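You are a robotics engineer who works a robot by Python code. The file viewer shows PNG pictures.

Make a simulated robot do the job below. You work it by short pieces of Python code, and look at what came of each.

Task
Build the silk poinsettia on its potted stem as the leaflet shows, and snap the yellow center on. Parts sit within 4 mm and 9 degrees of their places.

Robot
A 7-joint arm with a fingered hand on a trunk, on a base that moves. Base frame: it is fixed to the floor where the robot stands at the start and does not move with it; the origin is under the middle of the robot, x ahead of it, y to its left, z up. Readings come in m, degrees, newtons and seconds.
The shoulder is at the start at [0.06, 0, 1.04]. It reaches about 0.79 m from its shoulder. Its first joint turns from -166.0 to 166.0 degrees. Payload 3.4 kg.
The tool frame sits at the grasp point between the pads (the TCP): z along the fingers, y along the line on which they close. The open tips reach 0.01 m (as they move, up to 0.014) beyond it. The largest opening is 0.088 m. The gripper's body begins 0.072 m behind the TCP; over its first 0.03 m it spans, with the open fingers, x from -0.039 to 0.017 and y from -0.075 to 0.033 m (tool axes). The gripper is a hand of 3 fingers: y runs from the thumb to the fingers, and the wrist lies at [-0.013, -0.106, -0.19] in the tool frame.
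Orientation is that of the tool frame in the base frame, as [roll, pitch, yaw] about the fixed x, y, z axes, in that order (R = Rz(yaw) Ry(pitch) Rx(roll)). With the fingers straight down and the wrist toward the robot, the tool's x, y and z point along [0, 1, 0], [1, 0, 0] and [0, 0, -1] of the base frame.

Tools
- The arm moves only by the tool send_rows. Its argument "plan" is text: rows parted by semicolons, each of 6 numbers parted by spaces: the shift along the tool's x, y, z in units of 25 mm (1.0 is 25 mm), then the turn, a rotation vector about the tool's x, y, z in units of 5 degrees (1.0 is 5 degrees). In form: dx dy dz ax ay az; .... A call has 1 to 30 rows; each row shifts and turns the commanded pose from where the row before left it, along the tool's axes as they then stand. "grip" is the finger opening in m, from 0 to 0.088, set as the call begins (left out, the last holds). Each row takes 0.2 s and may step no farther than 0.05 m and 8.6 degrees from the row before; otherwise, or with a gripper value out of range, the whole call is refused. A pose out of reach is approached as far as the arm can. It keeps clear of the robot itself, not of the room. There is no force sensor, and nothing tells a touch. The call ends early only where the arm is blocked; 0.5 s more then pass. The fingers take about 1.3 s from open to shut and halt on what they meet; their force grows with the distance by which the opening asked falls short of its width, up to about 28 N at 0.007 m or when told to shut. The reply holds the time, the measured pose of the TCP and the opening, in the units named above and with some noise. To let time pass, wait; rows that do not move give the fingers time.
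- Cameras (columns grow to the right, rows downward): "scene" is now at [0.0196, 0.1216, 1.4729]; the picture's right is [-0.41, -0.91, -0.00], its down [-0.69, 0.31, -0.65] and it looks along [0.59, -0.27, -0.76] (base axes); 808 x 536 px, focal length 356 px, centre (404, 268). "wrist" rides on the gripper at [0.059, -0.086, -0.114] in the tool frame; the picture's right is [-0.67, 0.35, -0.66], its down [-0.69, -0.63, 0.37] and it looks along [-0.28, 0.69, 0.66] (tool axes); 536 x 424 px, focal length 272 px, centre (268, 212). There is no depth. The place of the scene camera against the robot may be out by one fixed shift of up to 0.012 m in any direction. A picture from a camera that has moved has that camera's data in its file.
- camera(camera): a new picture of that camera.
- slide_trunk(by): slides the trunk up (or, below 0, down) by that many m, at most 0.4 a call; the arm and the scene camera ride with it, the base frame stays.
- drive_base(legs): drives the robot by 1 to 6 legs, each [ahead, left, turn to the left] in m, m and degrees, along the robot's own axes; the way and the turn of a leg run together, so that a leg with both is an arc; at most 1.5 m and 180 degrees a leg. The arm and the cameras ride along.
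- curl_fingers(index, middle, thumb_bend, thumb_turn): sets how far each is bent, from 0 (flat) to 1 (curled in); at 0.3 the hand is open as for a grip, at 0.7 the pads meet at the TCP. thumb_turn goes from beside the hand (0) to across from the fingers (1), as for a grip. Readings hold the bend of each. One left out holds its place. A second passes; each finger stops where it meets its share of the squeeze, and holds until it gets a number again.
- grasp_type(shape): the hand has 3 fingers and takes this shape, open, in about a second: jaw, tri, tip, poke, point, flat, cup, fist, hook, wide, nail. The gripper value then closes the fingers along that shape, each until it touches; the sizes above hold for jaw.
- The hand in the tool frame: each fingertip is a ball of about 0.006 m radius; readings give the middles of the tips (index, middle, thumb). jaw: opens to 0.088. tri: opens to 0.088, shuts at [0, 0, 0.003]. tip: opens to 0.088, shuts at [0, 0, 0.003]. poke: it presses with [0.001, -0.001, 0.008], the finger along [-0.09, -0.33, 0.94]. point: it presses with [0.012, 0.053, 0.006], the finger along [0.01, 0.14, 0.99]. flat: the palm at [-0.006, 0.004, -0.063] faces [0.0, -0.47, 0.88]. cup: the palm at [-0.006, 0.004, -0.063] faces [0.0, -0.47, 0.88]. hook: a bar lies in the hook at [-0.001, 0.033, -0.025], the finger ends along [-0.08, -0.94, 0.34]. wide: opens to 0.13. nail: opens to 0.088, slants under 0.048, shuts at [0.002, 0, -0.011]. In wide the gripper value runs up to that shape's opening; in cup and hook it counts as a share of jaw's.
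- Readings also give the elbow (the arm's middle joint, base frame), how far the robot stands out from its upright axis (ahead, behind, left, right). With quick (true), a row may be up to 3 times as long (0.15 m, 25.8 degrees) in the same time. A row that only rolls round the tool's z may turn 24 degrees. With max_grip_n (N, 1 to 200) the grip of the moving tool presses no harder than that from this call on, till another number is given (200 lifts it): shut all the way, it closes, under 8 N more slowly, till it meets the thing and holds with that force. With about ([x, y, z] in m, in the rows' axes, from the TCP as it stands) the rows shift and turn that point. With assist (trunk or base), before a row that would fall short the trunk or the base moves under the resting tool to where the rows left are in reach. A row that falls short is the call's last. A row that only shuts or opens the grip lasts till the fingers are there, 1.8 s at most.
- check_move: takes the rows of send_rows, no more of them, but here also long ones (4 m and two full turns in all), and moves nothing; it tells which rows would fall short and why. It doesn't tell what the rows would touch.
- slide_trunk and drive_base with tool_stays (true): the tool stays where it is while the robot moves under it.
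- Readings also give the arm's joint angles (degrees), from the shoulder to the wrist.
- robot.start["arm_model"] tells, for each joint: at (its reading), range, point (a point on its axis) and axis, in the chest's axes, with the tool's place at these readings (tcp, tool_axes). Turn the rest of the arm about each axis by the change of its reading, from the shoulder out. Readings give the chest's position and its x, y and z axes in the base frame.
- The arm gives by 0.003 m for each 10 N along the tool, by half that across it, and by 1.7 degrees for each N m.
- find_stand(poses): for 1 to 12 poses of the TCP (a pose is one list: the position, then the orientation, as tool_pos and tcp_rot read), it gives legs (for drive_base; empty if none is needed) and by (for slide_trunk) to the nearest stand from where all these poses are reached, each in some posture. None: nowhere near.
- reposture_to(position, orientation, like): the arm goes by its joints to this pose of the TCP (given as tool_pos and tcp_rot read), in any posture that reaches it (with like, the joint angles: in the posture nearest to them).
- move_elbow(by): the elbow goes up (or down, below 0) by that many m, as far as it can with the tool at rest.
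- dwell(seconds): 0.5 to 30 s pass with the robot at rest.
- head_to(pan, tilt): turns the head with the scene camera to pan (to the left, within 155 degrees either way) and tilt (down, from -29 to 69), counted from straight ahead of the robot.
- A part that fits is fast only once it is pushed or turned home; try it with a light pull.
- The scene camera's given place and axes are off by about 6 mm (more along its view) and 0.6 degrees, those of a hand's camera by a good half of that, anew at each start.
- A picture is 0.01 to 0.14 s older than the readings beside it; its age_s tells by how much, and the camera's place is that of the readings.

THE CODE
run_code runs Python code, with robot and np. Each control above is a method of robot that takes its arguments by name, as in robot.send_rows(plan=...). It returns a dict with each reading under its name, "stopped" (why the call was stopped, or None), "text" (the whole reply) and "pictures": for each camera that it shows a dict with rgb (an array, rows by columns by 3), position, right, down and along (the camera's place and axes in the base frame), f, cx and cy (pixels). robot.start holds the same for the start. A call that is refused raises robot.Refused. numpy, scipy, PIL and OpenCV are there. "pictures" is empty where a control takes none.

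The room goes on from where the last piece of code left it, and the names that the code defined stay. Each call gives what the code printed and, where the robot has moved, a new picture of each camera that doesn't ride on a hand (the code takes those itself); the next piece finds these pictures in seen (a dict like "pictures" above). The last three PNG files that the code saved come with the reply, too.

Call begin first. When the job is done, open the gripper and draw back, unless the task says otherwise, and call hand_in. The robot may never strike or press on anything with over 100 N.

Request:
begin()

```text
The code runs in /workdir/runs/start0.
time_s: 0.0
tool_pos: [0.2381, -0.2997, 1.1301]
tcp_rot: [180.0, 0.0, 90.1]
grip_width: 0.0873
shape: jaw
bend: [0.3, 0.3, 0.3, 0.97]
fingertips: [[0.0052, 0.0485, 0.002], [-0.0091, 0.0499, 0.0029], [0.0004, -0.0501, 0.0009]]
joint angles: [7.9, -12.8, -59.8, 98.5, 23.9, 74.6, -72.2]
elbow: [0.0162, -0.0255, 1.2973]
trunk travel left (down, up): [-0.513, 0.077]
robot x, y, heading: [-0.0, -0.001, 0.1]
stands out: [0.302, 0.245, 0.239, 0.357]
chest position: [-0.0022, 0.0004, 1.0404]
chest axes: [[1.0, 0.0, 0.0009], [0.0, 1.0, -0.0001], [-0.0009, 0.0001, 1.0]]
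head pan, tilt: [-24.3, 49.7]
at 0 s; pictures: scene
```

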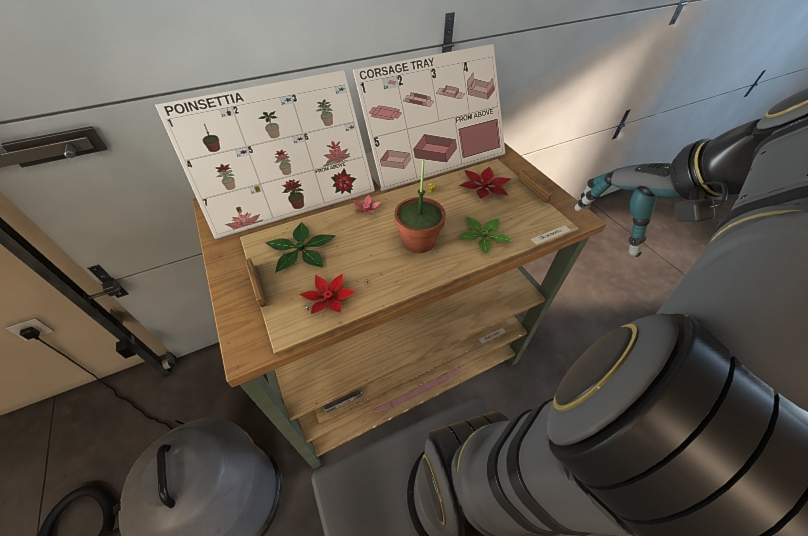

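```python
from PIL import Image
import json
print({k:v for k,v in robot.start.items() if k not in('pictures','text')})
p=robot.start['pictures']['scene']
print({k:v for k,v in p.items() if k!='rgb'})
im=Image.fromarray(p['rgb'])
im.crop((150,30,520,250)).resize((1480,880),Image.LANCZOS).save('a.png')
im.crop((240,140,600,350)).resize((1440,840),Image.LANCZOS).save('b.png')
r=robot.camera(camera='wrist')
w=r['pictures']['wrist']
print({k:v for k,v in w.items() if k!='rgb'})
Image.fromarray(w['rgb']).resize((1072,848),Image.LANCZOS).save('c.png')
```

```text
{'stopped': None, 'time_s': 0.0, 'tool_pos': [0.2381, -0.2997, 1.1301], 'tcp_rot': [180.0, 0.0, 90.1], 'grip_width': 0.0873, 'shape': 'jaw', 'bend': [0.3, 0.3, 0.3, 0.97], 'fingertips': [[0.0052, 0.0485, 0.002], [-0.0091, 0.0499, 0.0029], [0.0004, -0.0501, 0.0009]], 'joint angles': [7.9, -12.8, -59.8, 98.5, 23.9, 74.6, -72.2], 'elbow': [0.0162, -0.0255, 1.2973], 'trunk travel left (down, up)': [-0.513, 0.077], 'robot x, y, heading': [-0.0, -0.001, 0.1], 'stands out': [0.302, 0.245, 0.239, 0.357], 'chest position': [-0.0022, 0.0004, 1.0404], 'chest axes': [[1.0, 0.0, 0.0009], [0.0, 1.0, -0.0001], [-0.0009, 0.0001, 1.0]], 'head pan, tilt': [-24.3, 49.7], 'arm_model': {'at': [7.93, -12.77, -59.77, 98.49, 23.95, 74.64, -72.18], 'range': [[-164.0, 164.0], [-84.0, 118.0], [-147.0, 147.0], [2.0, 147.0], [-164.0, 164.0], [-115.0, 115.0], [-172.0, 172.0]], 'point': [[0.0608, -0.0001, -0.1532], [0.0609, -0.0001, 0.0003], [0.0439, 0.0023, 0.0765], [0.0167, -0.0238, 0.2581], [0.0505, -0.1187, 0.2883], [0.1339, -0.3126, 0.281], [0.176, -0.3126, 0.225]], 'axis': [[-0.0009, 0.0001, -1.0], [0.138, 0.9904, 0.0], [-0.2181, 0.0304, 0.9755], [0.9043, 0.3823, 0.1903], [0.3953, -0.9179, -0.0345], [0.7609, 0.3062, 0.5721], [0.6009, 0.0002,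 -0.7993]], 'slides': [False, False, False, False, False, False, False], 'tcp': [0.2396, -0.2999, 0.0911], 'tool_axes': [[-0.0003, 1.0, 0.0001], [1.0, 0.0003, -0.0011], [-0.0011, 0.0001, -1.0]]}}
{'position': array([0.0196, 0.1216, 1.4729]), 'right': array([-4.122e-01, -9.111e-01, -2.000e-04]), 'down': array([-0.6947,  0.3145, -0.6469]), 'along': array([ 0.5895, -0.2665, -0.7626]), 'f': 355.6, 'cx': 404.0, 'cy': 268.0, 'age_s': 0.042}
{'position': array([ 0.153 , -0.24  ,  1.2435]), 'right': array([ 0.3487, -0.669 ,  0.6564]), 'down': array([-0.6279, -0.6867, -0.3664]), 'along': array([ 0.6958, -0.2844, -0.6595]), 'f': 272.4, 'cx': 268.0, 'cy': 212.0, 'age_s': 0.018}
at 0 s; pictures: a.png, b.png, c.png
```

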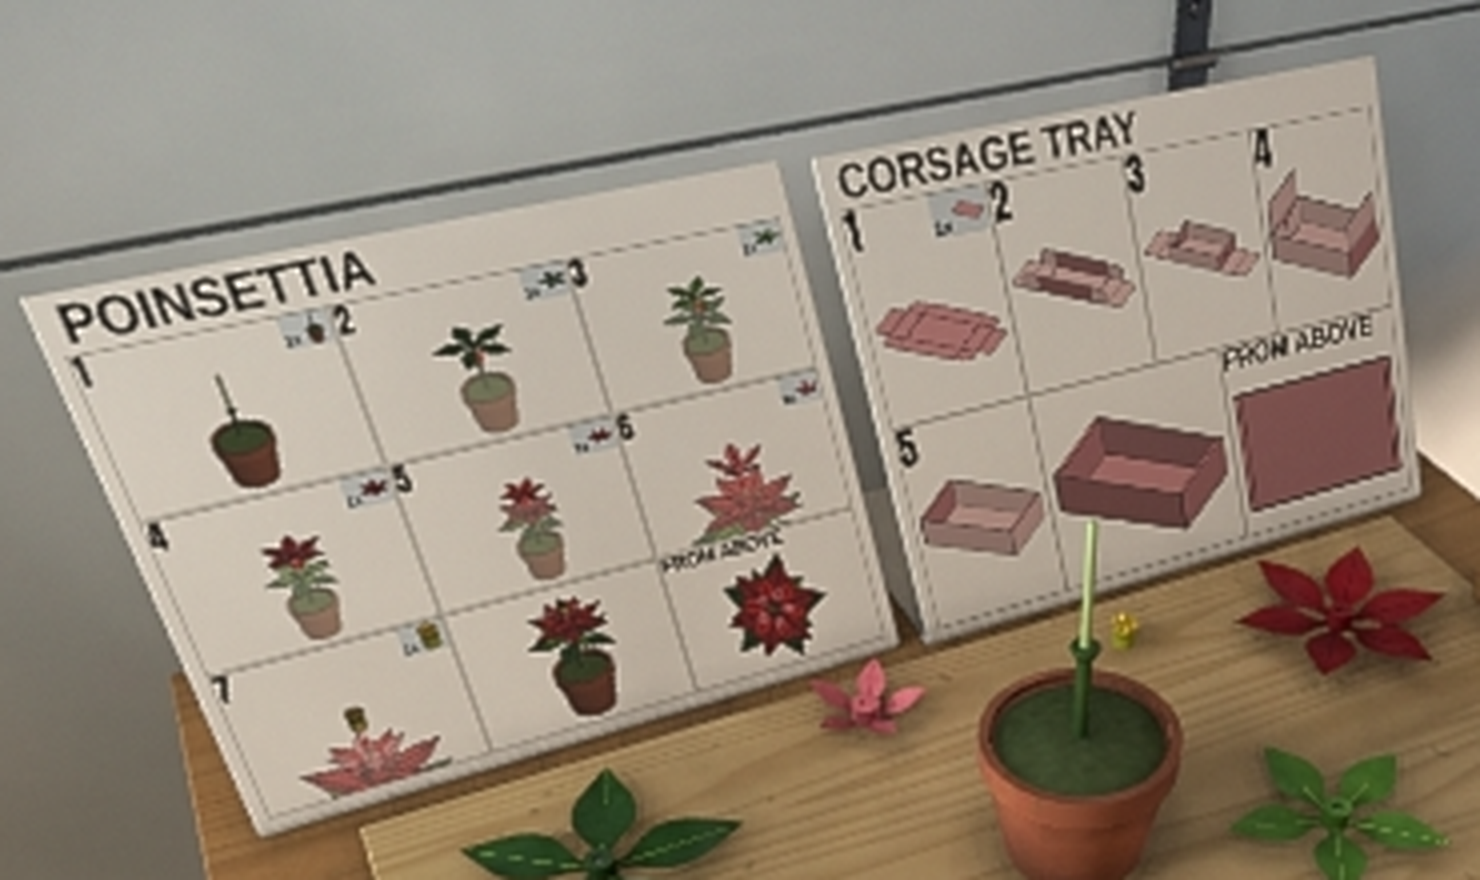

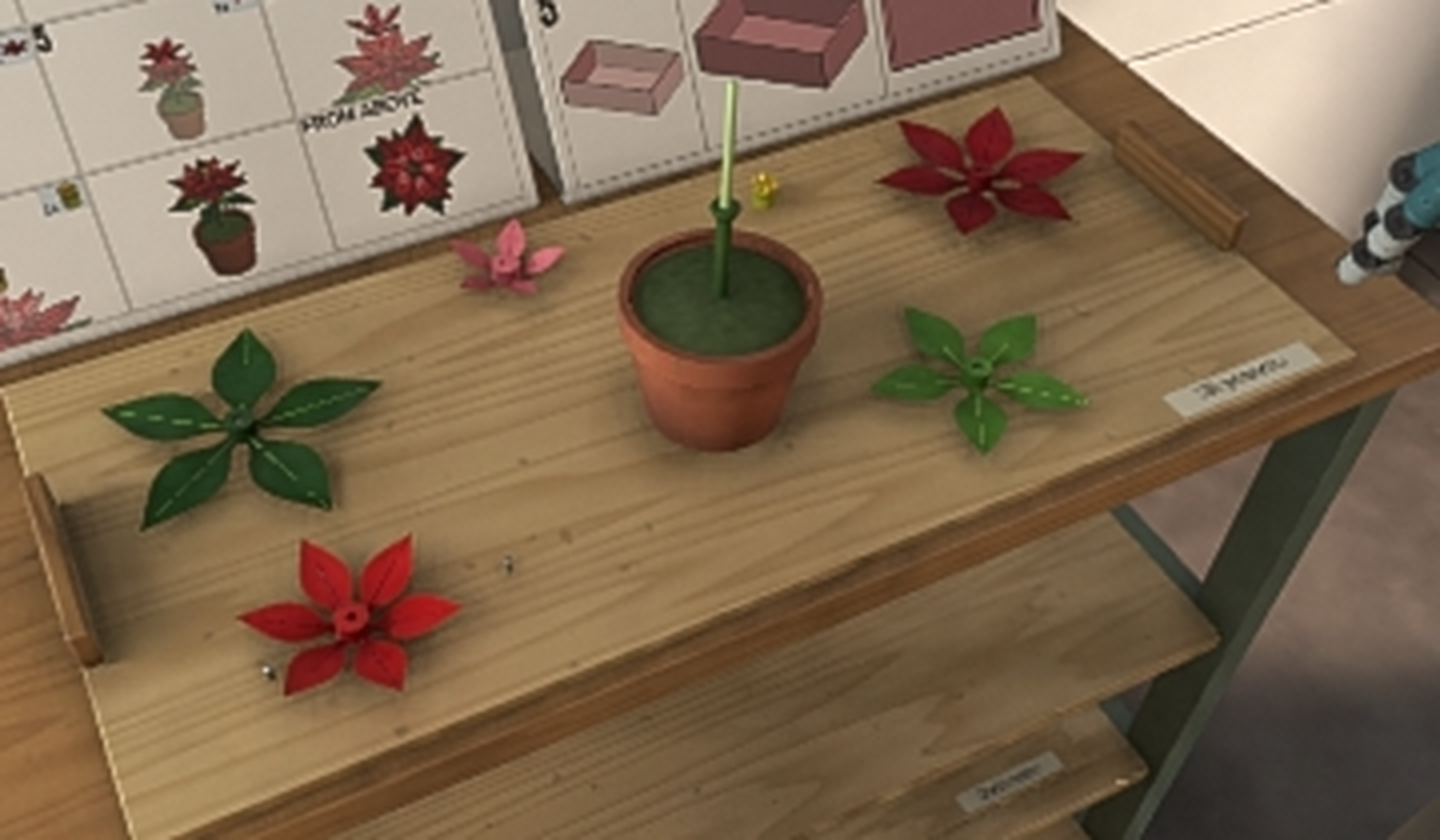

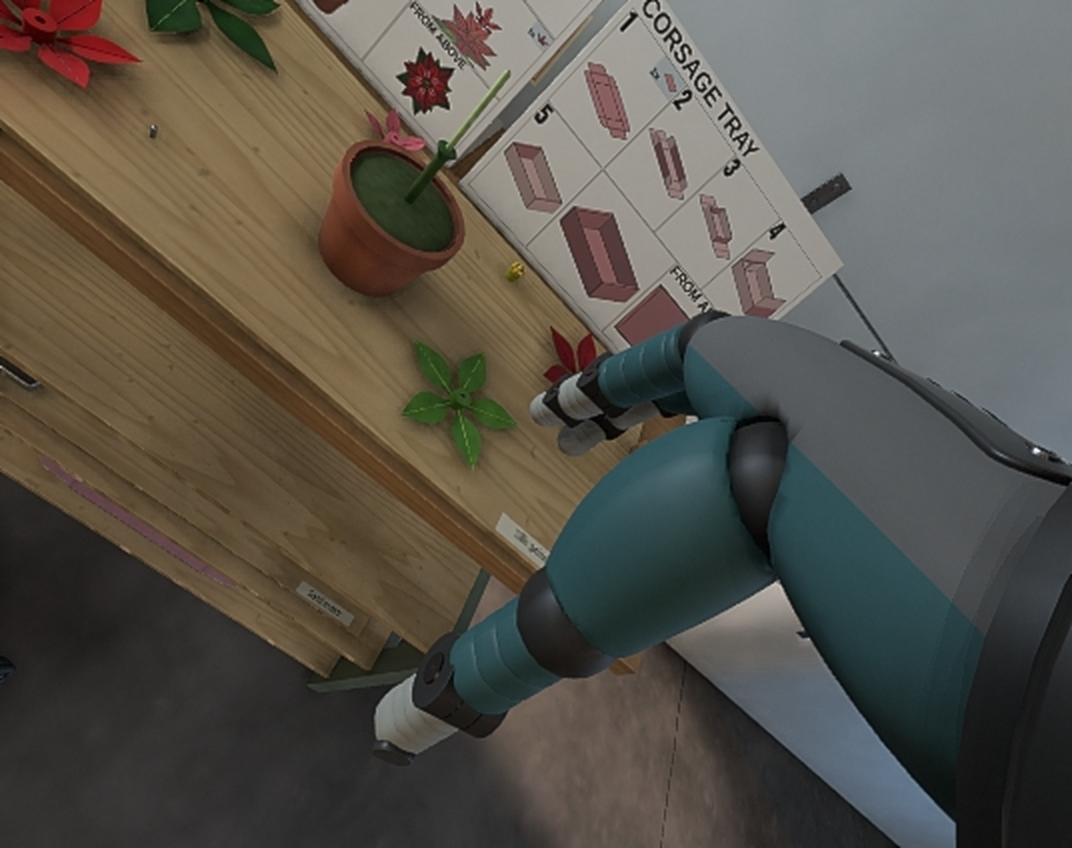

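```python
from scipy.spatial.transform import Rotation as Rot
import cv2, time
np.set_printoptions(precision=4,suppress=True,linewidth=150)
def ray(p,u,v):
    d=np.array(p['along'])+np.array(p['right'])*(u-p['cx'])/p['f']+np.array(p['down'])*(v-p['cy'])/p['f']
    return np.array(p['position']),d/np.linalg.norm(d)
def proj(p,X):
    d=np.array(X)-np.array(p['position'])
    z=d@np.array(p['along'])
    return np.stack([p['cx']+p['f']*(d@np.array(p['right']))/z,p['cy']+p['f']*(d@np.array(p['down']))/z],-1)
def tri(obs):
    A=np.zeros((3,3));b=np.zeros(3)
    for p,u,v in obs:
        o,d=ray(p,u,v);M=np.eye(3)-np.outer(d,d);A+=M;b+=M@o
    X=np.linalg.solve(A,b)
    return X,[np.round(proj(p,X)-[u,v],1) for p,u,v in obs]
def onz(p,u,v,z):
    o,d=ray(p,u,v);return o+d*(z-o[2])/d[2]
S0=p;W0=w
print('top',tri([(S0,422.6,160.3),(W0,253.5,35.5)]))
print('collar',tri([(S0,421.3,193),(W0,223,75.5)]))
print('soil',tri([(S0,420.3,214),(W0,205,100)]))
print('yellow',tri([(S0,431,187.5),(W0,257.5,135.5)]))
print('lgreen',tri([(S0,485,231.5),(W0,230.5,199)]))
print('lgreen tip',tri([(S0,486,253.5),(W0,201,207)]))
print('red',tri([(S0,327.7,293.5),(W0,21,10.5)]))
for n,(u,v) in dict(dg=(300,246),red=(327.7,294),pink=(366.7,205.5),dred=(485,185),lg=(485,232),l1=(155,104),l2=(215,239),l3=(374,191)).items():
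    print(n,onz(S0,u,v,0.8))
```

```text
top (array([ 0.5673, -0.1661,  1.0713]), [array([-0.2,  1.3]), array([ 1.6, -0.8])])
collar (array([ 0.5671, -0.1668,  0.9917]), [array([-0.1,  0.9]), array([ 1.1, -0.6])])
soil (array([ 0.569 , -0.1678,  0.9308]), [array([0. , 0.7]), array([ 0.8, -0.5])])
yellow (array([ 0.7353, -0.2854,  0.8525]), [array([-0.1,  1.2]), array([ 1.2, -0.6])])
lgreen (array([ 0.5188, -0.326 ,  0.8539]), [array([0.2, 1.5]), array([ 1.6, -1.1])])
lgreen tip (array([ 0.4598, -0.2927,  0.8471]), [array([0.3, 1.4]), array([ 1.4, -1.2])])
red (array([0.4884, 0.0855, 0.8606]), [array([0.6, 2.4]), array([ 3.1, -2. ])])
dg [0.7209 0.1034 0.8   ]
red [0.5407 0.0817 0.8   ]
pink [ 0.8024 -0.113   0.8   ]
dred [ 0.7432 -0.4807  0.8   ]
lg [ 0.5658 -0.3667  0.8   ]
l1 [1.7573 0.4499 0.8   ]
l2 [0.8399 0.3037 0.8   ]
l3 [ 0.857 -0.157  0.8  ]
at 0 s; pictures: none, as the robot has not moved
```

```python
for n,(u,v) in dict(dg=(300,246),red=(327.7,294),pink=(366.7,205.5),dred=(485,185),lg=(485,232),l2=(215,239),l3=(374,191),l4=(505,155),tFL=(227,381),tFR=(605,224),tBR=(507,144),bFL=(274,352),bFR=(579,228)).items():
    print(n,onz(S0,u,v,0.84),onz(S0,u,v,0.855))
print(tri([(S0,352.5,69),(W0,317,0)]))
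print(tri([(S0,494,45),(W0,421,133)]))
print(tri([(S0,381,191),(W0,230,92)]))
print(tri([(S0,343.5,182),(W0,213,40)]))
print(robot.start['text'])
```

```text
dg [0.6792 0.1045 0.84  ] [0.6636 0.1049 0.855 ]
red [0.5097 0.0841 0.84  ] [0.4981 0.085  0.855 ]
pink [ 0.7558 -0.099   0.84  ] [ 0.7384 -0.0938  0.855 ]
dred [ 0.7002 -0.4449  0.84  ] [ 0.6841 -0.4314  0.855 ]
lg [ 0.5334 -0.3376  0.84  ] [ 0.5212 -0.3268  0.855 ]
l2 [0.7912 0.2929 0.84  ] [0.7729 0.2888 0.855 ]
l3 [ 0.8072 -0.1404  0.84  ] [ 0.7886 -0.1342  0.855 ]
l4 [ 0.8071 -0.5887  0.84  ] [ 0.7884 -0.5719  0.855 ]
tFL [0.3948 0.3092 0.84  ] [0.3859 0.3047 0.855 ]
tFR [ 0.4298 -0.639   0.84  ] [ 0.4201 -0.621   0.855 ]
tBR [ 0.859  -0.6327  0.84  ] [ 0.8391 -0.6148  0.855 ]
bFL [0.4179 0.219  0.84  ] [0.4085 0.2167 0.855 ]
bFR [ 0.446  -0.5666  0.84  ] [ 0.4359 -0.5503  0.855 ]
(array([ 0.9791, -0.1605,  1.0879]), [array([-1.2,  6.4]), array([ 6.2, -2.8])])
(array([ 0.9634, -0.589 ,  1.1056]), [array([-0.4,  0.6]), array([ 0.7, -0. ])])
(array([ 0.8088, -0.1619,  0.8283]), [array([-0. ,  1.1]), array([ 1. , -0.5])])
(array([ 0.8148, -0.0578,  0.8852]), [array([-0. ,  1.7]), array([ 1.7, -0.9])])
time_s: 0.0
tool_pos: [0.2381, -0.2997, 1.1301]
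tcp_rot: [180.0, 0.0, 90.1]
grip_width: 0.0873
shape: jaw
bend: [0.3, 0.3, 0.3, 0.97]
fingertips: [[0.0052, 0.0485, 0.002], [-0.0091, 0.0499, 0.0029], [0.0004, -0.0501, 0.0009]]
joint angles: [7.9, -12.8, -59.8, 98.5, 23.9, 74.6, -72.2]
elbow: [0.0162, -0.0255, 1.2973]
trunk travel left (down, up): [-0.513, 0.077]
robot x, y, heading: [-0.0, -0.001, 0.1]
stands out: [0.302, 0.245, 0.239, 0.357]
chest position: [-0.0022, 0.0004, 1.0404]
chest axes: [[1.0, 0.0, 0.0009], [0.0, 1.0, -0.0001], [-0.0009, 0.0001, 1.0]]
head pan, tilt: [-24.3, 49.7]
at 0 s; pictures: none, as the robot has not moved
```

```python
for z in (0.1,0.2,0.3,0.4):
    print(z,onz(S0,313,477,z),onz(S0,325,466,z),onz(S0,480,400,z))
print('leg',onz(S0,317,468,0.0),onz(S0,516,366,0.0))
st={'r':robot.start}
def upd(r):
    if 'tool_pos' in r: st['r']=r
    return r
def pose():
    r=st['r'];return np.array(r['tool_pos']),Rot.from_euler('xyz',r['tcp_rot'],degrees=True).as_matrix()
def rows_between(p0,R0,p1,R1,step=0.03,rstep=6.0,nmin=1):
    rv=Rot.from_matrix(R0.T@R1).as_rotvec()
    n=int(max(nmin,np.ceil(np.linalg.norm(p1-p0)/step-1e-9),np.ceil(np.degrees(np.linalg.norm(rv))/rstep-1e-9)))
    rows=[];R=R0.copy();dR=Rot.from_rotvec(rv/n).as_matrix()
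    for i in range(n):
        d=R.T@(p1-p0)/n
        rows.append(list(d/0.025)+list(np.degrees(rv/n)/5));R=R@dR
    return rows
def fmt(rows): return '; '.join(' '.join('%.5f'%x for x in r) for r in rows)
def brief(r):
    print('t',r.get('time_s'),'pos',r.get('tool_pos'),'rot',r.get('tcp_rot'),'grip',r.get('grip_width'),'J',r.get('joint angles'),'stopped',r.get('stopped'))
def goto(p1,R1=None,step=0.03,rstep=6.0,quiet=False,**kw):
    p0,R0=pose()
    if R1 is None:R1=R0
    rows=rows_between(p0,R0,np.array(p1,float),R1,step,rstep)
    for i in range(0,len(rows),30):
        r=upd(robot.send_rows(plan=fmt(rows[i:i+30]),**kw))
        if r['stopped']: print('STOP',r['text']);break
    if not quiet: brief(r)
    return r
def chk(*poses):
    p0,R0=pose();rows=[]
    for p1,R1 in poses:
        p1=np.array(p1,float);rows+=rows_between(p0,R0,p1,R1,0.1,20);p0,R0=p1,R1
    r=robot.check_move(plan=fmt(rows));print(r['text']);return r
def Rdown(yaw=0,tilt=0):
    # yaw: heading of the tool's y (thumb->fingers) ; tilt>0 : the fingers lean forward (toward +y of tool)
    R=np.array([[0,1,0],[1,0,0],[0,0,-1.]])
    return Rot.from_euler('z',yaw,degrees=True).as_matrix()@R@Rot.from_euler('x',-tilt,degrees=True).as_matrix()
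def eul(R): return list(Rot.from_matrix(R).as_euler('xyz',degrees=True))
def cam(c='wrist',save=None,scale=2):
    r=robot.camera(camera=c);upd(r);q=r['pictures'][c]
    q['tp'],q['tR']=pose()
    if save: 
        im=Image.fromarray(q['rgb']);im.resize((im.width*scale,im.height*scale),Image.BICUBIC).save(save)
    return q
print(Rdown(0,20))
print(robot.camera(camera='wrist').keys())
```

```text
0.1 [0.364  0.3036 0.1   ] [0.3794 0.2574 0.1   ] [ 0.353 -0.35   0.1  ]
0.2 [0.3389 0.2904 0.2   ] [0.3532 0.2475 0.2   ] [ 0.3287 -0.3157  0.2   ]
0.3 [0.3138 0.2771 0.3   ] [0.327  0.2376 0.3   ] [ 0.3044 -0.2813  0.3   ]
0.4 [0.2888 0.2638 0.4   ] [0.3008 0.2277 0.4   ] [ 0.2802 -0.247   0.4   ]
leg [0.4114 0.2959 0.    ] [ 0.4395 -0.6091  0.    ]
[[ 0.      0.9397  0.342 ]
 [ 1.      0.      0.    ]
 [ 0.      0.342  -0.9397]]
dict_keys(['stopped', 'text', 'taken', 'pictures'])
at 0 s; pictures: none, as the robot has not moved
```

```python
r=goto([0.18,-0.30,1.17],Rdown(0))
print(r['text'])
r=upd(robot.head_to(pan=0,tilt=69))
```

```text
t 1.9 pos [0.1808, -0.3003, 1.1712] rot [179.9, 0.0, 90.1] grip 0.0874 J [10.7, -17.0, -61.7, 91.8, 20.3, 84.9, -72.6] stopped None
time_s: 1.9
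tool_pos: [0.1808, -0.3003, 1.1712]
tcp_rot: [179.9, 0.0, 90.1]
grip_width: 0.0874
shape: jaw
bend: [0.3, 0.3, 0.3, 0.97]
fingertips: [[0.0052, 0.0485, 0.002], [-0.0091, 0.0499, 0.0029], [0.0004, -0.0501, 0.0009]]
joint angles: [10.7, -17.0, -61.7, 91.8, 20.3, 84.9, -72.6]
elbow: [-0.0033, -0.0194, 1.2957]
joints allow a turn about the tool's z of: [170.0, -10.0]
trunk travel left (down, up): [-0.513, 0.077]
robot x, y, heading: [-0.0, -0.001, 0.1]
stands out: [0.245, 0.245, 0.239, 0.357]
chest position: [-0.0023, 0.0004, 1.0404]
chest axes: [[1.0, 0.0, 0.001], [0.0, 1.0, -0.0001], [-0.001, 0.0001, 1.0]]
head pan, tilt: [-24.3, 49.7]
at 3 s; pictures: scene
```

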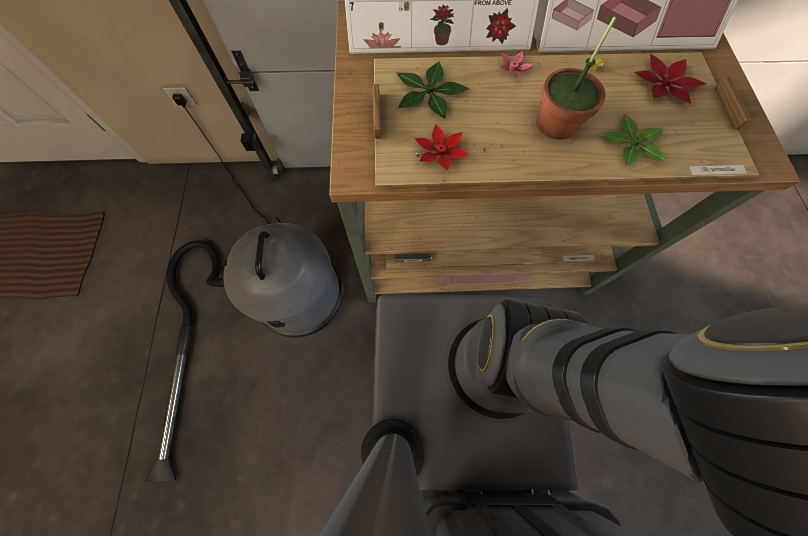

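```python
S1=seen['scene']
r=upd(robot.drive_base(legs=[[0.11,0,0]]));print(r['text'])
r=upd(robot.head_to(pan=0,tilt=40))
chk(([0.40,-0.1,1.22],Rdown(10)),([0.55,0.05,1.2],Rdown(20)),([0.74,0.08,1.02],Rdown(20)))
```

```text
time_s: 4.5
tool_pos: [0.2878, -0.3023, 1.1719]
tcp_rot: [179.9, 0.0, 90.0]
grip_width: 0.0874
shape: jaw
bend: [0.3, 0.3, 0.3, 0.97]
fingertips: [[0.0052, 0.0485, 0.002], [-0.0091, 0.0499, 0.0029], [0.0004, -0.0501, 0.0009]]
joint angles: [10.5, -16.7, -62.1, 91.6, 20.5, 85.0, -72.8]
elbow: [0.1031, -0.0187, 1.295]
trunk travel left (down, up): [-0.513, 0.077]
robot x, y, heading: [0.1067, 0.0018, 0.2]
stands out: [0.247, 0.247, 0.238, 0.357]
chest position: [0.1081, -0.0, 1.0388]
chest axes: [[1.0, -0.0018, 0.0017], [0.0018, 1.0, -0.0001], [-0.0017, 0.0001, 1.0]]
head pan, tilt: [0.0, 68.8]
every row is in reach
fingertips at the last pose, as now bent (base frame): [[0.783, 0.101, 1.017], [0.789, 0.088, 1.016], [0.692, 0.062, 1.018]]
at 6 s; pictures: scene
```

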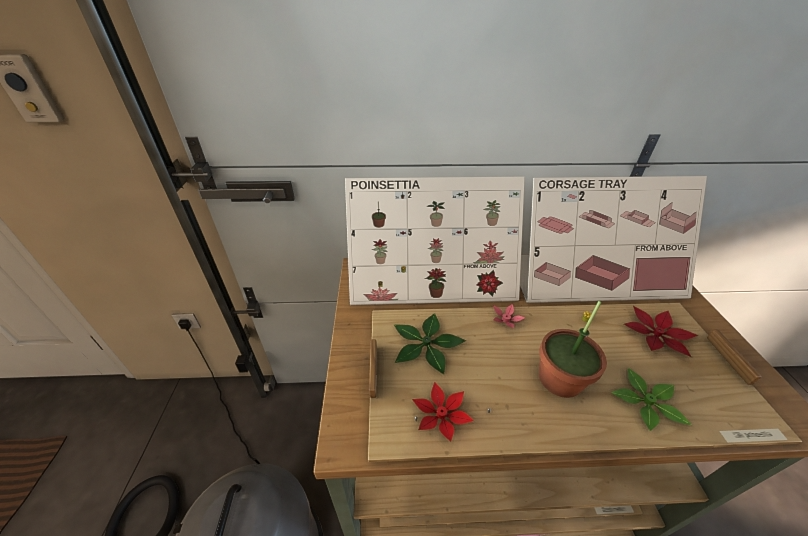

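```python
S2=seen['scene']
goto([0.42,-0.1,1.22],Rdown(10))
goto([0.55,0.08,1.2],Rdown(20))
goto([0.68,0.08,1.08],Rdown(20,10))
L1=cam(save='a.png')
```

```text
t 8.2 pos [0.4198, -0.0989, 1.219] rot [-179.7, 0.0, 99.9] grip 0.0874 J [13.5, -29.0, -15.2, 100.4, 14.9, 78.5, -37.9] stopped None
t 11.0 pos [0.5497, 0.0781, 1.201] rot [179.8, -0.2, 109.7] grip 0.0874 J [5.2, -10.4, 9.3, 90.0, 12.3, 64.5, -17.2] stopped None
t 13.5 pos [0.6798, 0.0804, 1.0813] rot [170.0, 0.3, 110.1] grip 0.0874 J [5.0, 9.8, 9.4, 94.3, 19.8, 31.9, -29.4] stopped None
at 14 s; pictures: scene, a.png
```

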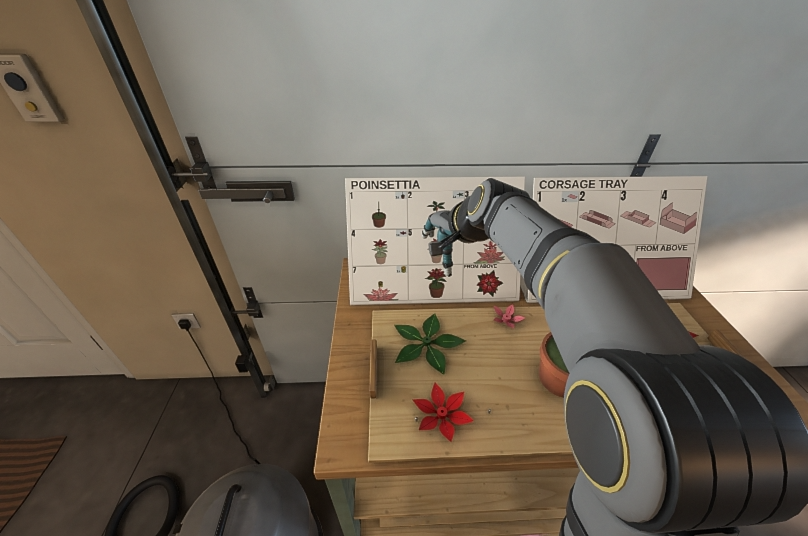

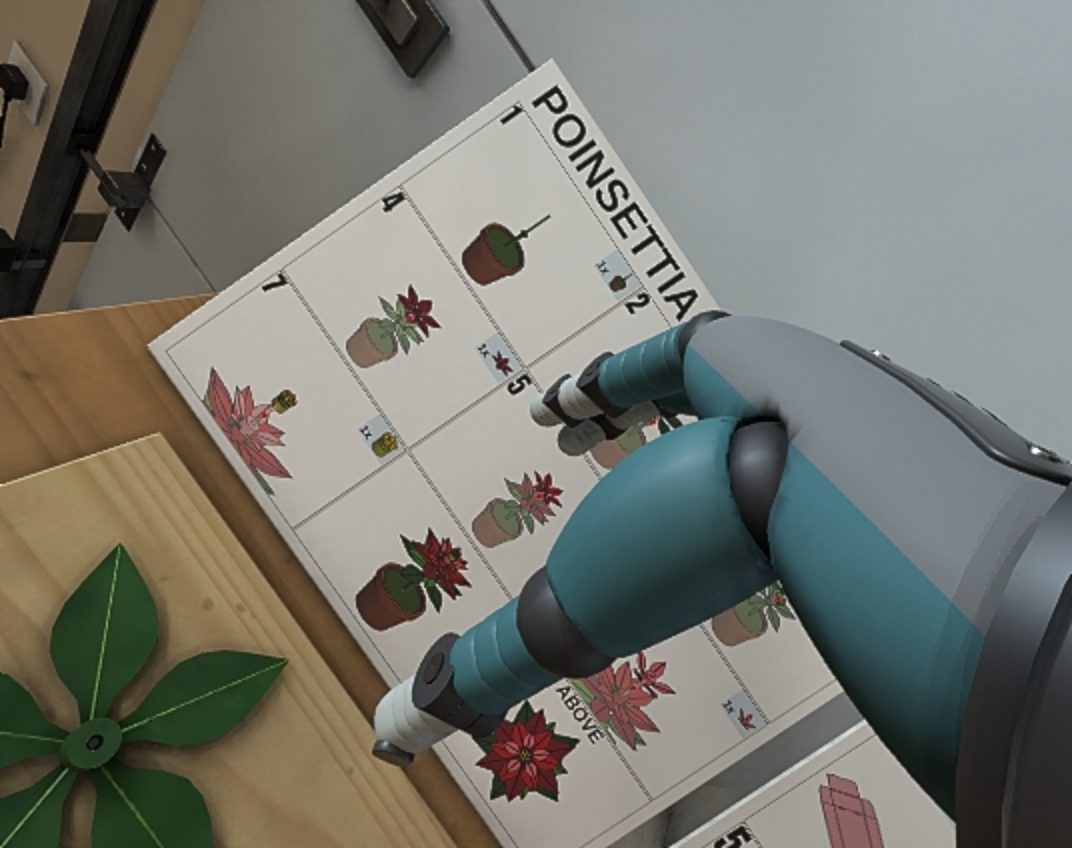

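```python
TL,e=tri([(L1,277,29.5),(S2,344.5,177),(S0,155,104)]);print(TL,e)
BL,e=tri([(L1,74,172.5),(S2,349.5,304.5),(S0,215,239)]);print(BL,e)
print(tri([(L1,263,378),(S2,488.5,282.5),(S0,343.5,182)]))
BR,e=tri([(S1,534,49),(S2,520,300.5),(S0,374,191),(W0,225,87)]);print(BR,e)
print('dg hub',tri([(L1,46,371.5),(S2,427.5,343),(S0,300,245.5)]))
print('dg tip',tri([(L1,60,271.5),(S2,394,327.5),(S0,265.5,242.5)]))
print('dg tip',tri([(L1,144,330.5),(S2,434.5,313),(S0,301.5,222)]))
print('board corner',tri([(L1,80,216.5),(S2,372,310),(S0,240,236)]))
```

```text
[0.9465 0.299  1.1089] [array([ 2.1, -0.7]), array([ 0.3, -0.9]), array([0.1, 2.5])]
[0.7612 0.2849 0.856 ] [array([ 1.7, -9.2]), array([2.5, 0.5]), array([2. , 2.3])]
(array([ 0.76  , -0.0437,  0.9314]), [array([-0.9, -0.8]), array([1.5, 0.1]), array([-1.,  0.])])
[ 0.799  -0.1456  0.8381] [array([-4.2,  2. ]), array([ 1. , -1.4]), array([2.8, 1.7]), array([ 2. , -2.1])]
dg hub (array([0.6295, 0.1019, 0.8833]), [array([-7.4, -8.1]), array([ 2.3, -2.5]), array([2.1, 1.3])])
dg tip (array([0.6797, 0.1733, 0.8735]), [array([-3.8, -9.1]), array([ 2.7, -1.9]), array([2.2, 2.2])])
dg tip (array([0.7033, 0.0809, 0.891 ]), [array([-5.5, -7.1]), array([ 2.8, -0.5]), array([ 1.1, -0.2])])
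board corner (array([0.7292, 0.2247, 0.8713]), [array([ -0.3, -11.7]), array([3.4, 0.2]), array([2.3, 2.1])])
at 14 s; pictures: none, as the robot has not moved
```

```python
CT=np.array([0.059,-0.086,-0.114])
p0,R0=L1['tp'],L1['tR']
print(R0.T@(L1['position']-p0),R0.T@L1['right'],R0.T@L1['down'],R0.T@L1['along'])
Lo=np.array([0.787,0.29,0.84]);Lu=np.array([0.03,-1,0.]);Lu/=np.linalg.norm(Lu)
Lv=np.array([0.53,0.016,0.85]);Lv-=Lu*(Lv@Lu);Lv/=np.linalg.norm(Lv);Ln=np.cross(Lu,Lv);print(Ln)
def rect(q,u0,u1,v0,v1,res=0.0004):
    U,V=np.meshgrid(np.arange(u0,u1,res),np.arange(v1,v0,-res))
    X=Lo+U[...,None]*Lu+V[...,None]*Lv
    m=proj(q,X).astype(np.float32)
    return cv2.remap(q['rgb'],m[...,0]-0.5,m[...,1]-0.5,cv2.INTER_CUBIC)
HP=np.array([[0.005,0.006,0.01],[0,-0.007,0.01],[0.02,0.062,-0.03],[-0.024,0.062,-0.03],[0.02,0.062,-0.109],[-0.024,0.062,-0.109],[0,-0.057,-0.03]])
def clear(p,R):
    X=p+HP@R.T;return ((X-Lo)@Ln).min(),X[:,2].min()
def lookpose(X,R,dist,u=-0.35,v=-0.3):
    d=np.array([-0.28,0.69,0.66])+u*np.array([-0.67,0.35,-0.66])+v*np.array([-0.69,-0.63,0.37]);d/=np.linalg.norm(d)
    return X-R@(CT+d*dist)
for (a,b) in [(0.22,0.225),(0.36,0.225),(0.15,0.14),(0.36,0.14),(0.36,0.05),(0.22,0.05),(0.08,0.05)]:
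    for R in (Rdown(-10,10),Rdown(10,0)):
        P=lookpose(Lo+a*Lu+b*Lv,R,0.19);print(a,b,P,clear(P,R),P+R@np.array([-0.013,-0.106,-0.19]))
```

```text
[ 0.0596 -0.0841 -0.112 ] [-0.671   0.3492 -0.6541] [-0.6849 -0.63    0.3663] [-0.2841  0.6936  0.6619]
[-0.8481 -0.0254  0.5293]
0.22 0.225 [ 0.8505 -0.0036  1.0437] (np.float64(0.03295212724702045), np.float64(1.0326404616737477)) [0.7129 0.0074 1.2124]
0.22 0.225 [ 0.8836 -0.0197  1.0518] (np.float64(-0.001018517619692136), np.float64(1.0418085556079077)) [ 0.7814 -0.0509  1.2418]
0.36 0.225 [ 0.8547 -0.1436  1.0437] (np.float64(0.03295212724702042), np.float64(1.0326404616737477)) [ 0.7171 -0.1325  1.2124]
0.36 0.225 [ 0.8878 -0.1597  1.0518] (np.float64(-0.0010185176196921637), np.float64(1.0418085556079077)) [ 0.7856 -0.1909  1.2418]
0.15 0.14 [0.8034 0.065  0.9716] (np.float64(0.03295212724702032), np.float64(0.9605221732704414)) [0.6658 0.076  1.1403]
0.15 0.14 [0.8365 0.0489 0.9797] (np.float64(-0.0010185176196922576), np.float64(0.9696902672046015)) [0.7344 0.0177 1.1697]
0.36 0.14 [ 0.8097 -0.1449  0.9716] (np.float64(0.032952127247020374), np.float64(0.9605221732704414)) [ 0.6721 -0.1339  1.1403]
0.36 0.14 [ 0.8428 -0.161   0.9797] (np.float64(-0.001018517619692202), np.float64(0.9696902672046015)) [ 0.7407 -0.1922  1.1697]
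0.36 0.05 [ 0.7621 -0.1464  0.8952] (np.float64(0.03295212724702031), np.float64(0.8841616326081171)) [ 0.6245 -0.1353  1.0639]
0.36 0.05 [ 0.7952 -0.1624  0.9033] (np.float64(-0.001018517619692211), np.float64(0.8933297265422772)) [ 0.693  -0.1937  1.0933]
0.22 0.05 [ 0.7579 -0.0064  0.8952] (np.float64(0.03295212724702034), np.float64(0.8841616326081171)) [0.6203 0.0046 1.0639]
0.22 0.05 [ 0.791  -0.0225  0.9033] (np.float64(-0.0010185176196921832), np.float64(0.8933297265422772)) [ 0.6889 -0.0537  1.0933]
0.08 0.05 [0.7537 0.1335 0.8952] (np.float64(0.03295212724702027), np.float64(0.8841616326081171)) [0.6161 0.1446 1.0639]
0.08 0.05 [0.7868 0.1174 0.9033] (np.float64(-0.0010185176196922526), np.float64(0.8933297265422772)) [0.6847 0.0862 1.0933]
at 14 s; pictures: none, as the robot has not moved
```

```python
upd(robot.send_rows(plan='0 0 0 0 0 0',grip=0.004))
R=Rdown(-10,10)
LP={}
for k,(a,b) in {4:(0.09,0.14),2:(0.22,0.225),3:(0.36,0.225),6:(0.36,0.15),5:(0.22,0.14)}.items():
    P=lookpose(Lo+a*Lu+b*Lv,R,0.205)
    r=goto(P,R)
    if r['stopped']:break
    robot.dwell(seconds=0.5)
    LP[k]=cam()
def tile(ims,n):
    h=max(i.shape[0] for i in ims);w=max(i.shape[1] for i in ims)
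    out=np.zeros((h*((len(ims)+n-1)//n),w*n,3),np.uint8)
    for j,i in enumerate(ims): out[(j//n)*h:(j//n)*h+i.shape[0],(j%n)*w:(j%n)*w+i.shape[1]]=i
    return out
def sv(a,name): Image.fromarray(a).save(name)
C={2:(0.22,0.225),3:(0.36,0.225),4:(0.08,0.14),5:(0.22,0.14),6:(0.36,0.14)}
ims=[rect(LP[k],C[k][0]-0.09,C[k][0]+0.09,C[k][1]-0.065,C[k][1]+0.065,0.00022) for k in sorted(LP)]
sv(tile(ims[:2],2),'a.png');sv(tile(ims[2:4],2),'b.png');sv(tile(ims[4:],1),'c.png')
```

```text
t 19.6 pos [0.7899, 0.1263, 0.9801] rot [169.9, -0.1, 80.1] grip 0.0046 J [-28.0, 42.4, -20.1, 67.4, -13.4, 29.8, 37.1] stopped None
t 22.6 pos [0.8373, -0.0044, 1.053] rot [170.0, -0.1, 80.1] grip 0.0046 J [-3.7, 49.9, -7.7, 39.4, -3.1, 44.7, 12.4] stopped None
t 24.6 pos [0.8406, -0.1235, 1.0519] rot [170.0, -0.1, 80.1] grip 0.0046 J [11.8, 64.6, -0.9, 13.0, 3.0, 55.4, -2.6] stopped None
t 26.4 pos [0.8009, -0.1459, 0.9897] rot [169.9, -0.1, 80.1] grip 0.0046 J [16.4, 43.6, 2.2, 61.6, 5.7, 28.0, -9.5] stopped None
t 28.5 pos [0.7957, -0.0045, 0.9791] rot [170.1, 0.4, 79.7] grip 0.0046 J [-9.7, 38.5, -13.3, 72.5, -3.3, 23.8, 15.2] stopped None
at 29 s; pictures: scene, a.png, b.png, c.png
```

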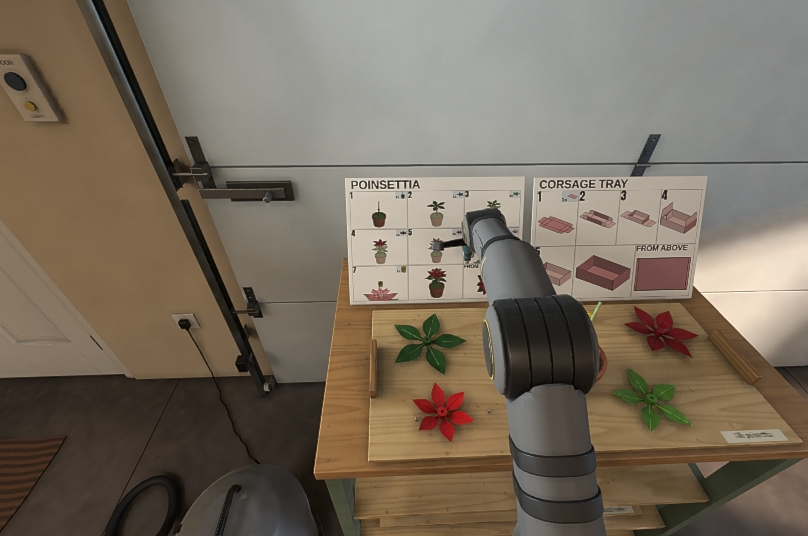

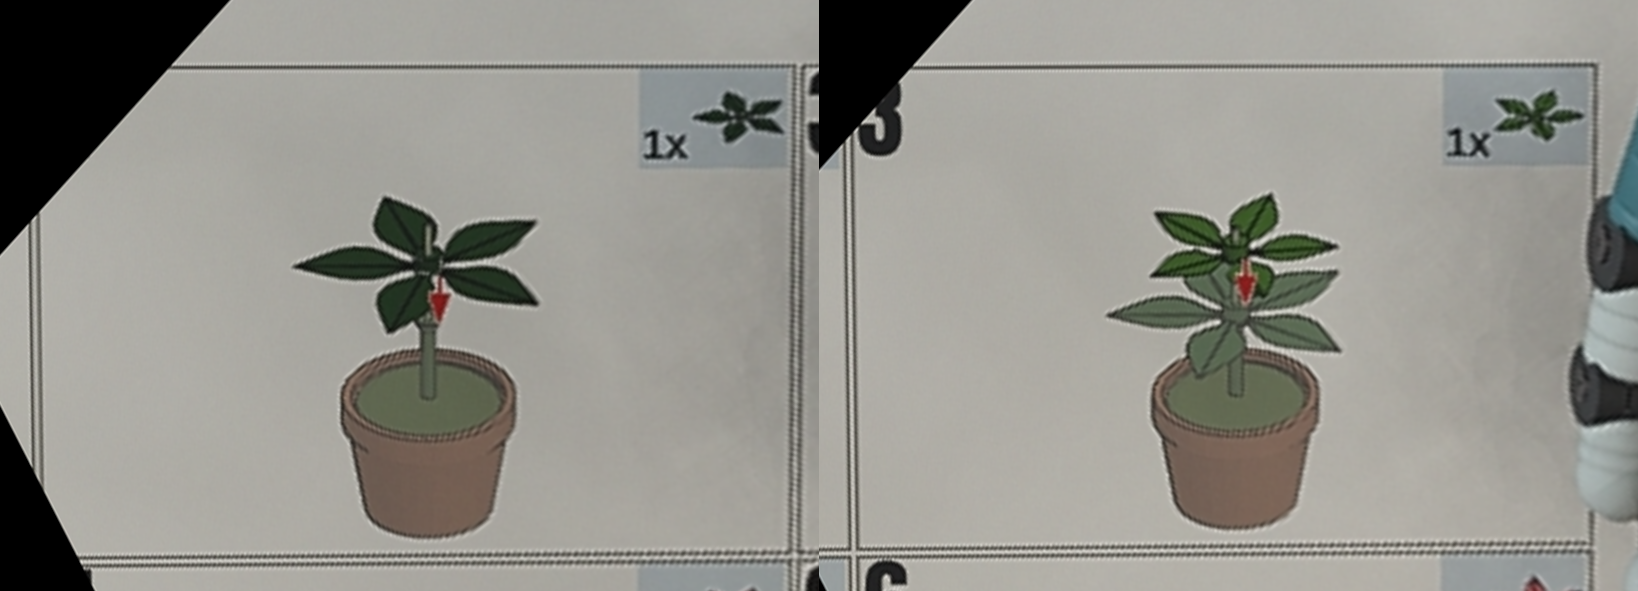

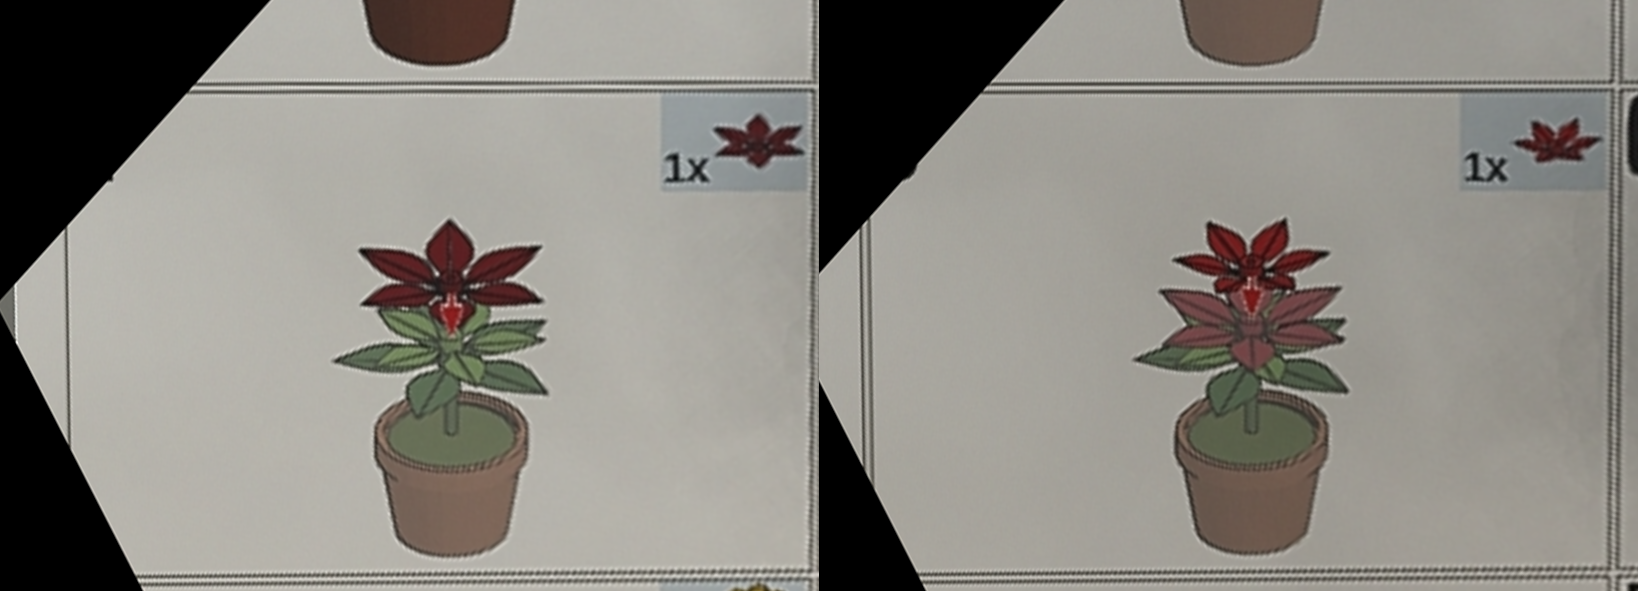

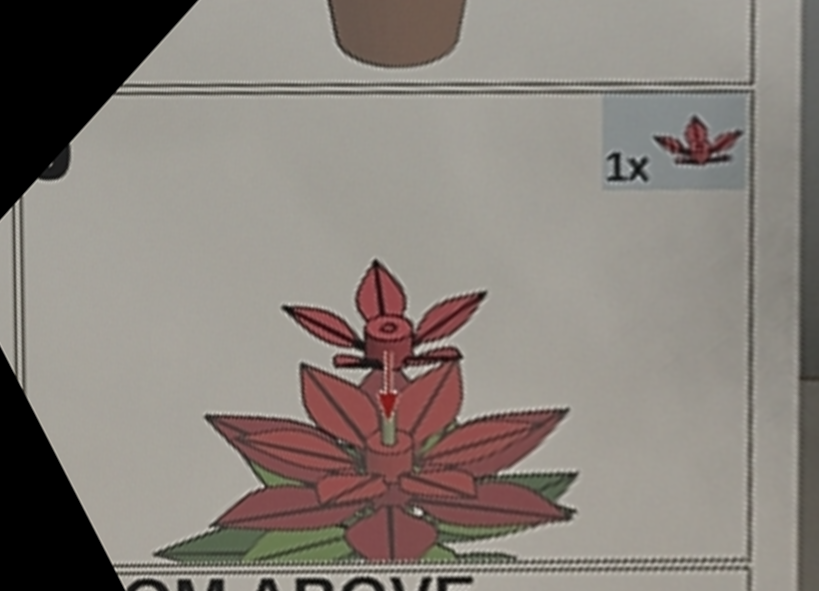

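```python
for (a,b) in [(0.36,0.055),(0.22,0.055),(0.08,0.055)]:
    for R in (Rdown(-35,-5),Rdown(-20,-10),Rdown(-35,-15)):
        P=lookpose(Lo+a*Lu+b*Lv,R,0.2);print(a,b,P,np.array(clear(P,R)),'wrist',P+R@np.array([-0.013,-0.106,-0.19]),'cam',P+R@CT)
print(st['r']['text'])
```

```text
0.36 0.055 [ 0.736  -0.1132  0.9191] [0.0544 0.9086] wrist [ 0.6556 -0.0728  1.1176] cam [ 0.7078 -0.0215  1.0401]
0.36 0.055 [ 0.7534 -0.1363  0.9232] [0.0349 0.9123] wrist [ 0.6818 -0.1241  1.1287] cam [ 0.7126 -0.0586  1.0504]
0.36 0.055 [ 0.7412 -0.1169  0.9271] [0.046  0.9159] wrist [ 0.6901 -0.097   1.1381] cam [ 0.7312 -0.0378  1.0595]
0.22 0.055 [0.7318 0.0267 0.9191] [0.0544 0.9086] wrist [0.6514 0.0671 1.1176] cam [0.7036 0.1185 1.0401]
0.22 0.055 [0.7492 0.0037 0.9232] [0.0349 0.9123] wrist [0.6776 0.0159 1.1287] cam [0.7084 0.0813 1.0504]
0.22 0.055 [0.737  0.0231 0.9271] [0.046  0.9159] wrist [0.686  0.0429 1.1381] cam [0.727  0.1021 1.0595]
0.08 0.055 [0.7276 0.1667 0.9191] [0.0544 0.9086] wrist [0.6472 0.2071 1.1176] cam [0.6994 0.2584 1.0401]
0.08 0.055 [0.745  0.1436 0.9232] [0.0349 0.9123] wrist [0.6734 0.1558 1.1287] cam [0.7042 0.2212 1.0504]
0.08 0.055 [0.7328 0.163  0.9271] [0.046  0.9159] wrist [0.6818 0.1829 1.1381] cam [0.7228 0.242  1.0595]
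time_s: 28.5
tool_pos: [0.7957, -0.0045, 0.9791]
tcp_rot: [170.1, 0.4, 79.7]
grip_width: 0.0046
shape: jaw
bend: [0.68, 0.68, 0.68, 1.0]
fingertips: [[0.0045, 0.0079, 0.0032], [-0.0093, 0.0076, 0.003], [-0.0003, -0.0095, 0.0032]]
joint angles: [-9.7, 38.5, -13.3, 72.5, -3.3, 23.8, 15.2]
elbow: [0.3557, 0.0222, 1.2258]
joints allow a turn about the tool's z of: [60.0, -60.0]
trunk travel left (down, up): [-0.513, 0.077]
robot x, y, heading: [0.1066, 0.0018, 0.2]
stands out: [0.724, 0.247, 0.238, 0.238]
chest position: [0.1081, 0.0004, 1.0394]
chest axes: [[1.0, -0.0018, 0.0], [0.0018, 1.0, -0.0006], [0.0, 0.0006, 1.0]]
head pan, tilt: [0.0, 39.9]
at 29 s; pictures: none, as the robot has not moved
```

```python
def settle(s=0.5):
    return upd(robot.dwell(seconds=s))
R=Rdown(-30,-10)
for k,(a,b) in {9:(0.35,0.06),8:(0.22,0.06),7:(0.09,0.06)}.items():
    P=lookpose(Lo+a*Lu+b*Lv,R,0.2)
    r=goto(P,R)
    if r['stopped']:break
    settle()
    LP[k]=cam()
C.update({7:(0.08,0.05),8:(0.22,0.05),9:(0.36,0.05)})
sv(tile([rect(LP[k],C[k][0]-0.09,C[k][0]+0.09,C[k][1]-0.065,C[k][1]+0.065,0.00022) for k in (7,8)],2),'a.png')
sv(rect(LP[9],0.30,0.42,-0.01,0.11,0.00011),'b.png')
Image.fromarray(LP[7]['rgb']).resize((1072,848),Image.BICUBIC).save('c.png')
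```

```text
t 30.5 pos [0.7459, -0.1123, 0.9273] rot [-169.8, -0.1, 59.9] grip 0.0046 J [1.4, 46.6, -15.0, 62.3, 2.7, 46.7, 19.2] stopped None
t 32.4 pos [0.7399, 0.0161, 0.9267] rot [-170.0, -0.1, 59.9] grip 0.0046 J [-16.0, 43.9, -18.8, 67.5, -2.8, 47.6, 36.4] stopped None
t 34.5 pos [0.7367, 0.1491, 0.9271] rot [-170.3, -0.1, 59.9] grip 0.0046 J [-29.3, 50.8, -19.9, 56.0, -5.7, 56.4, 51.3] stopped None
at 35 s; pictures: scene, a.png, b.png, c.png
```

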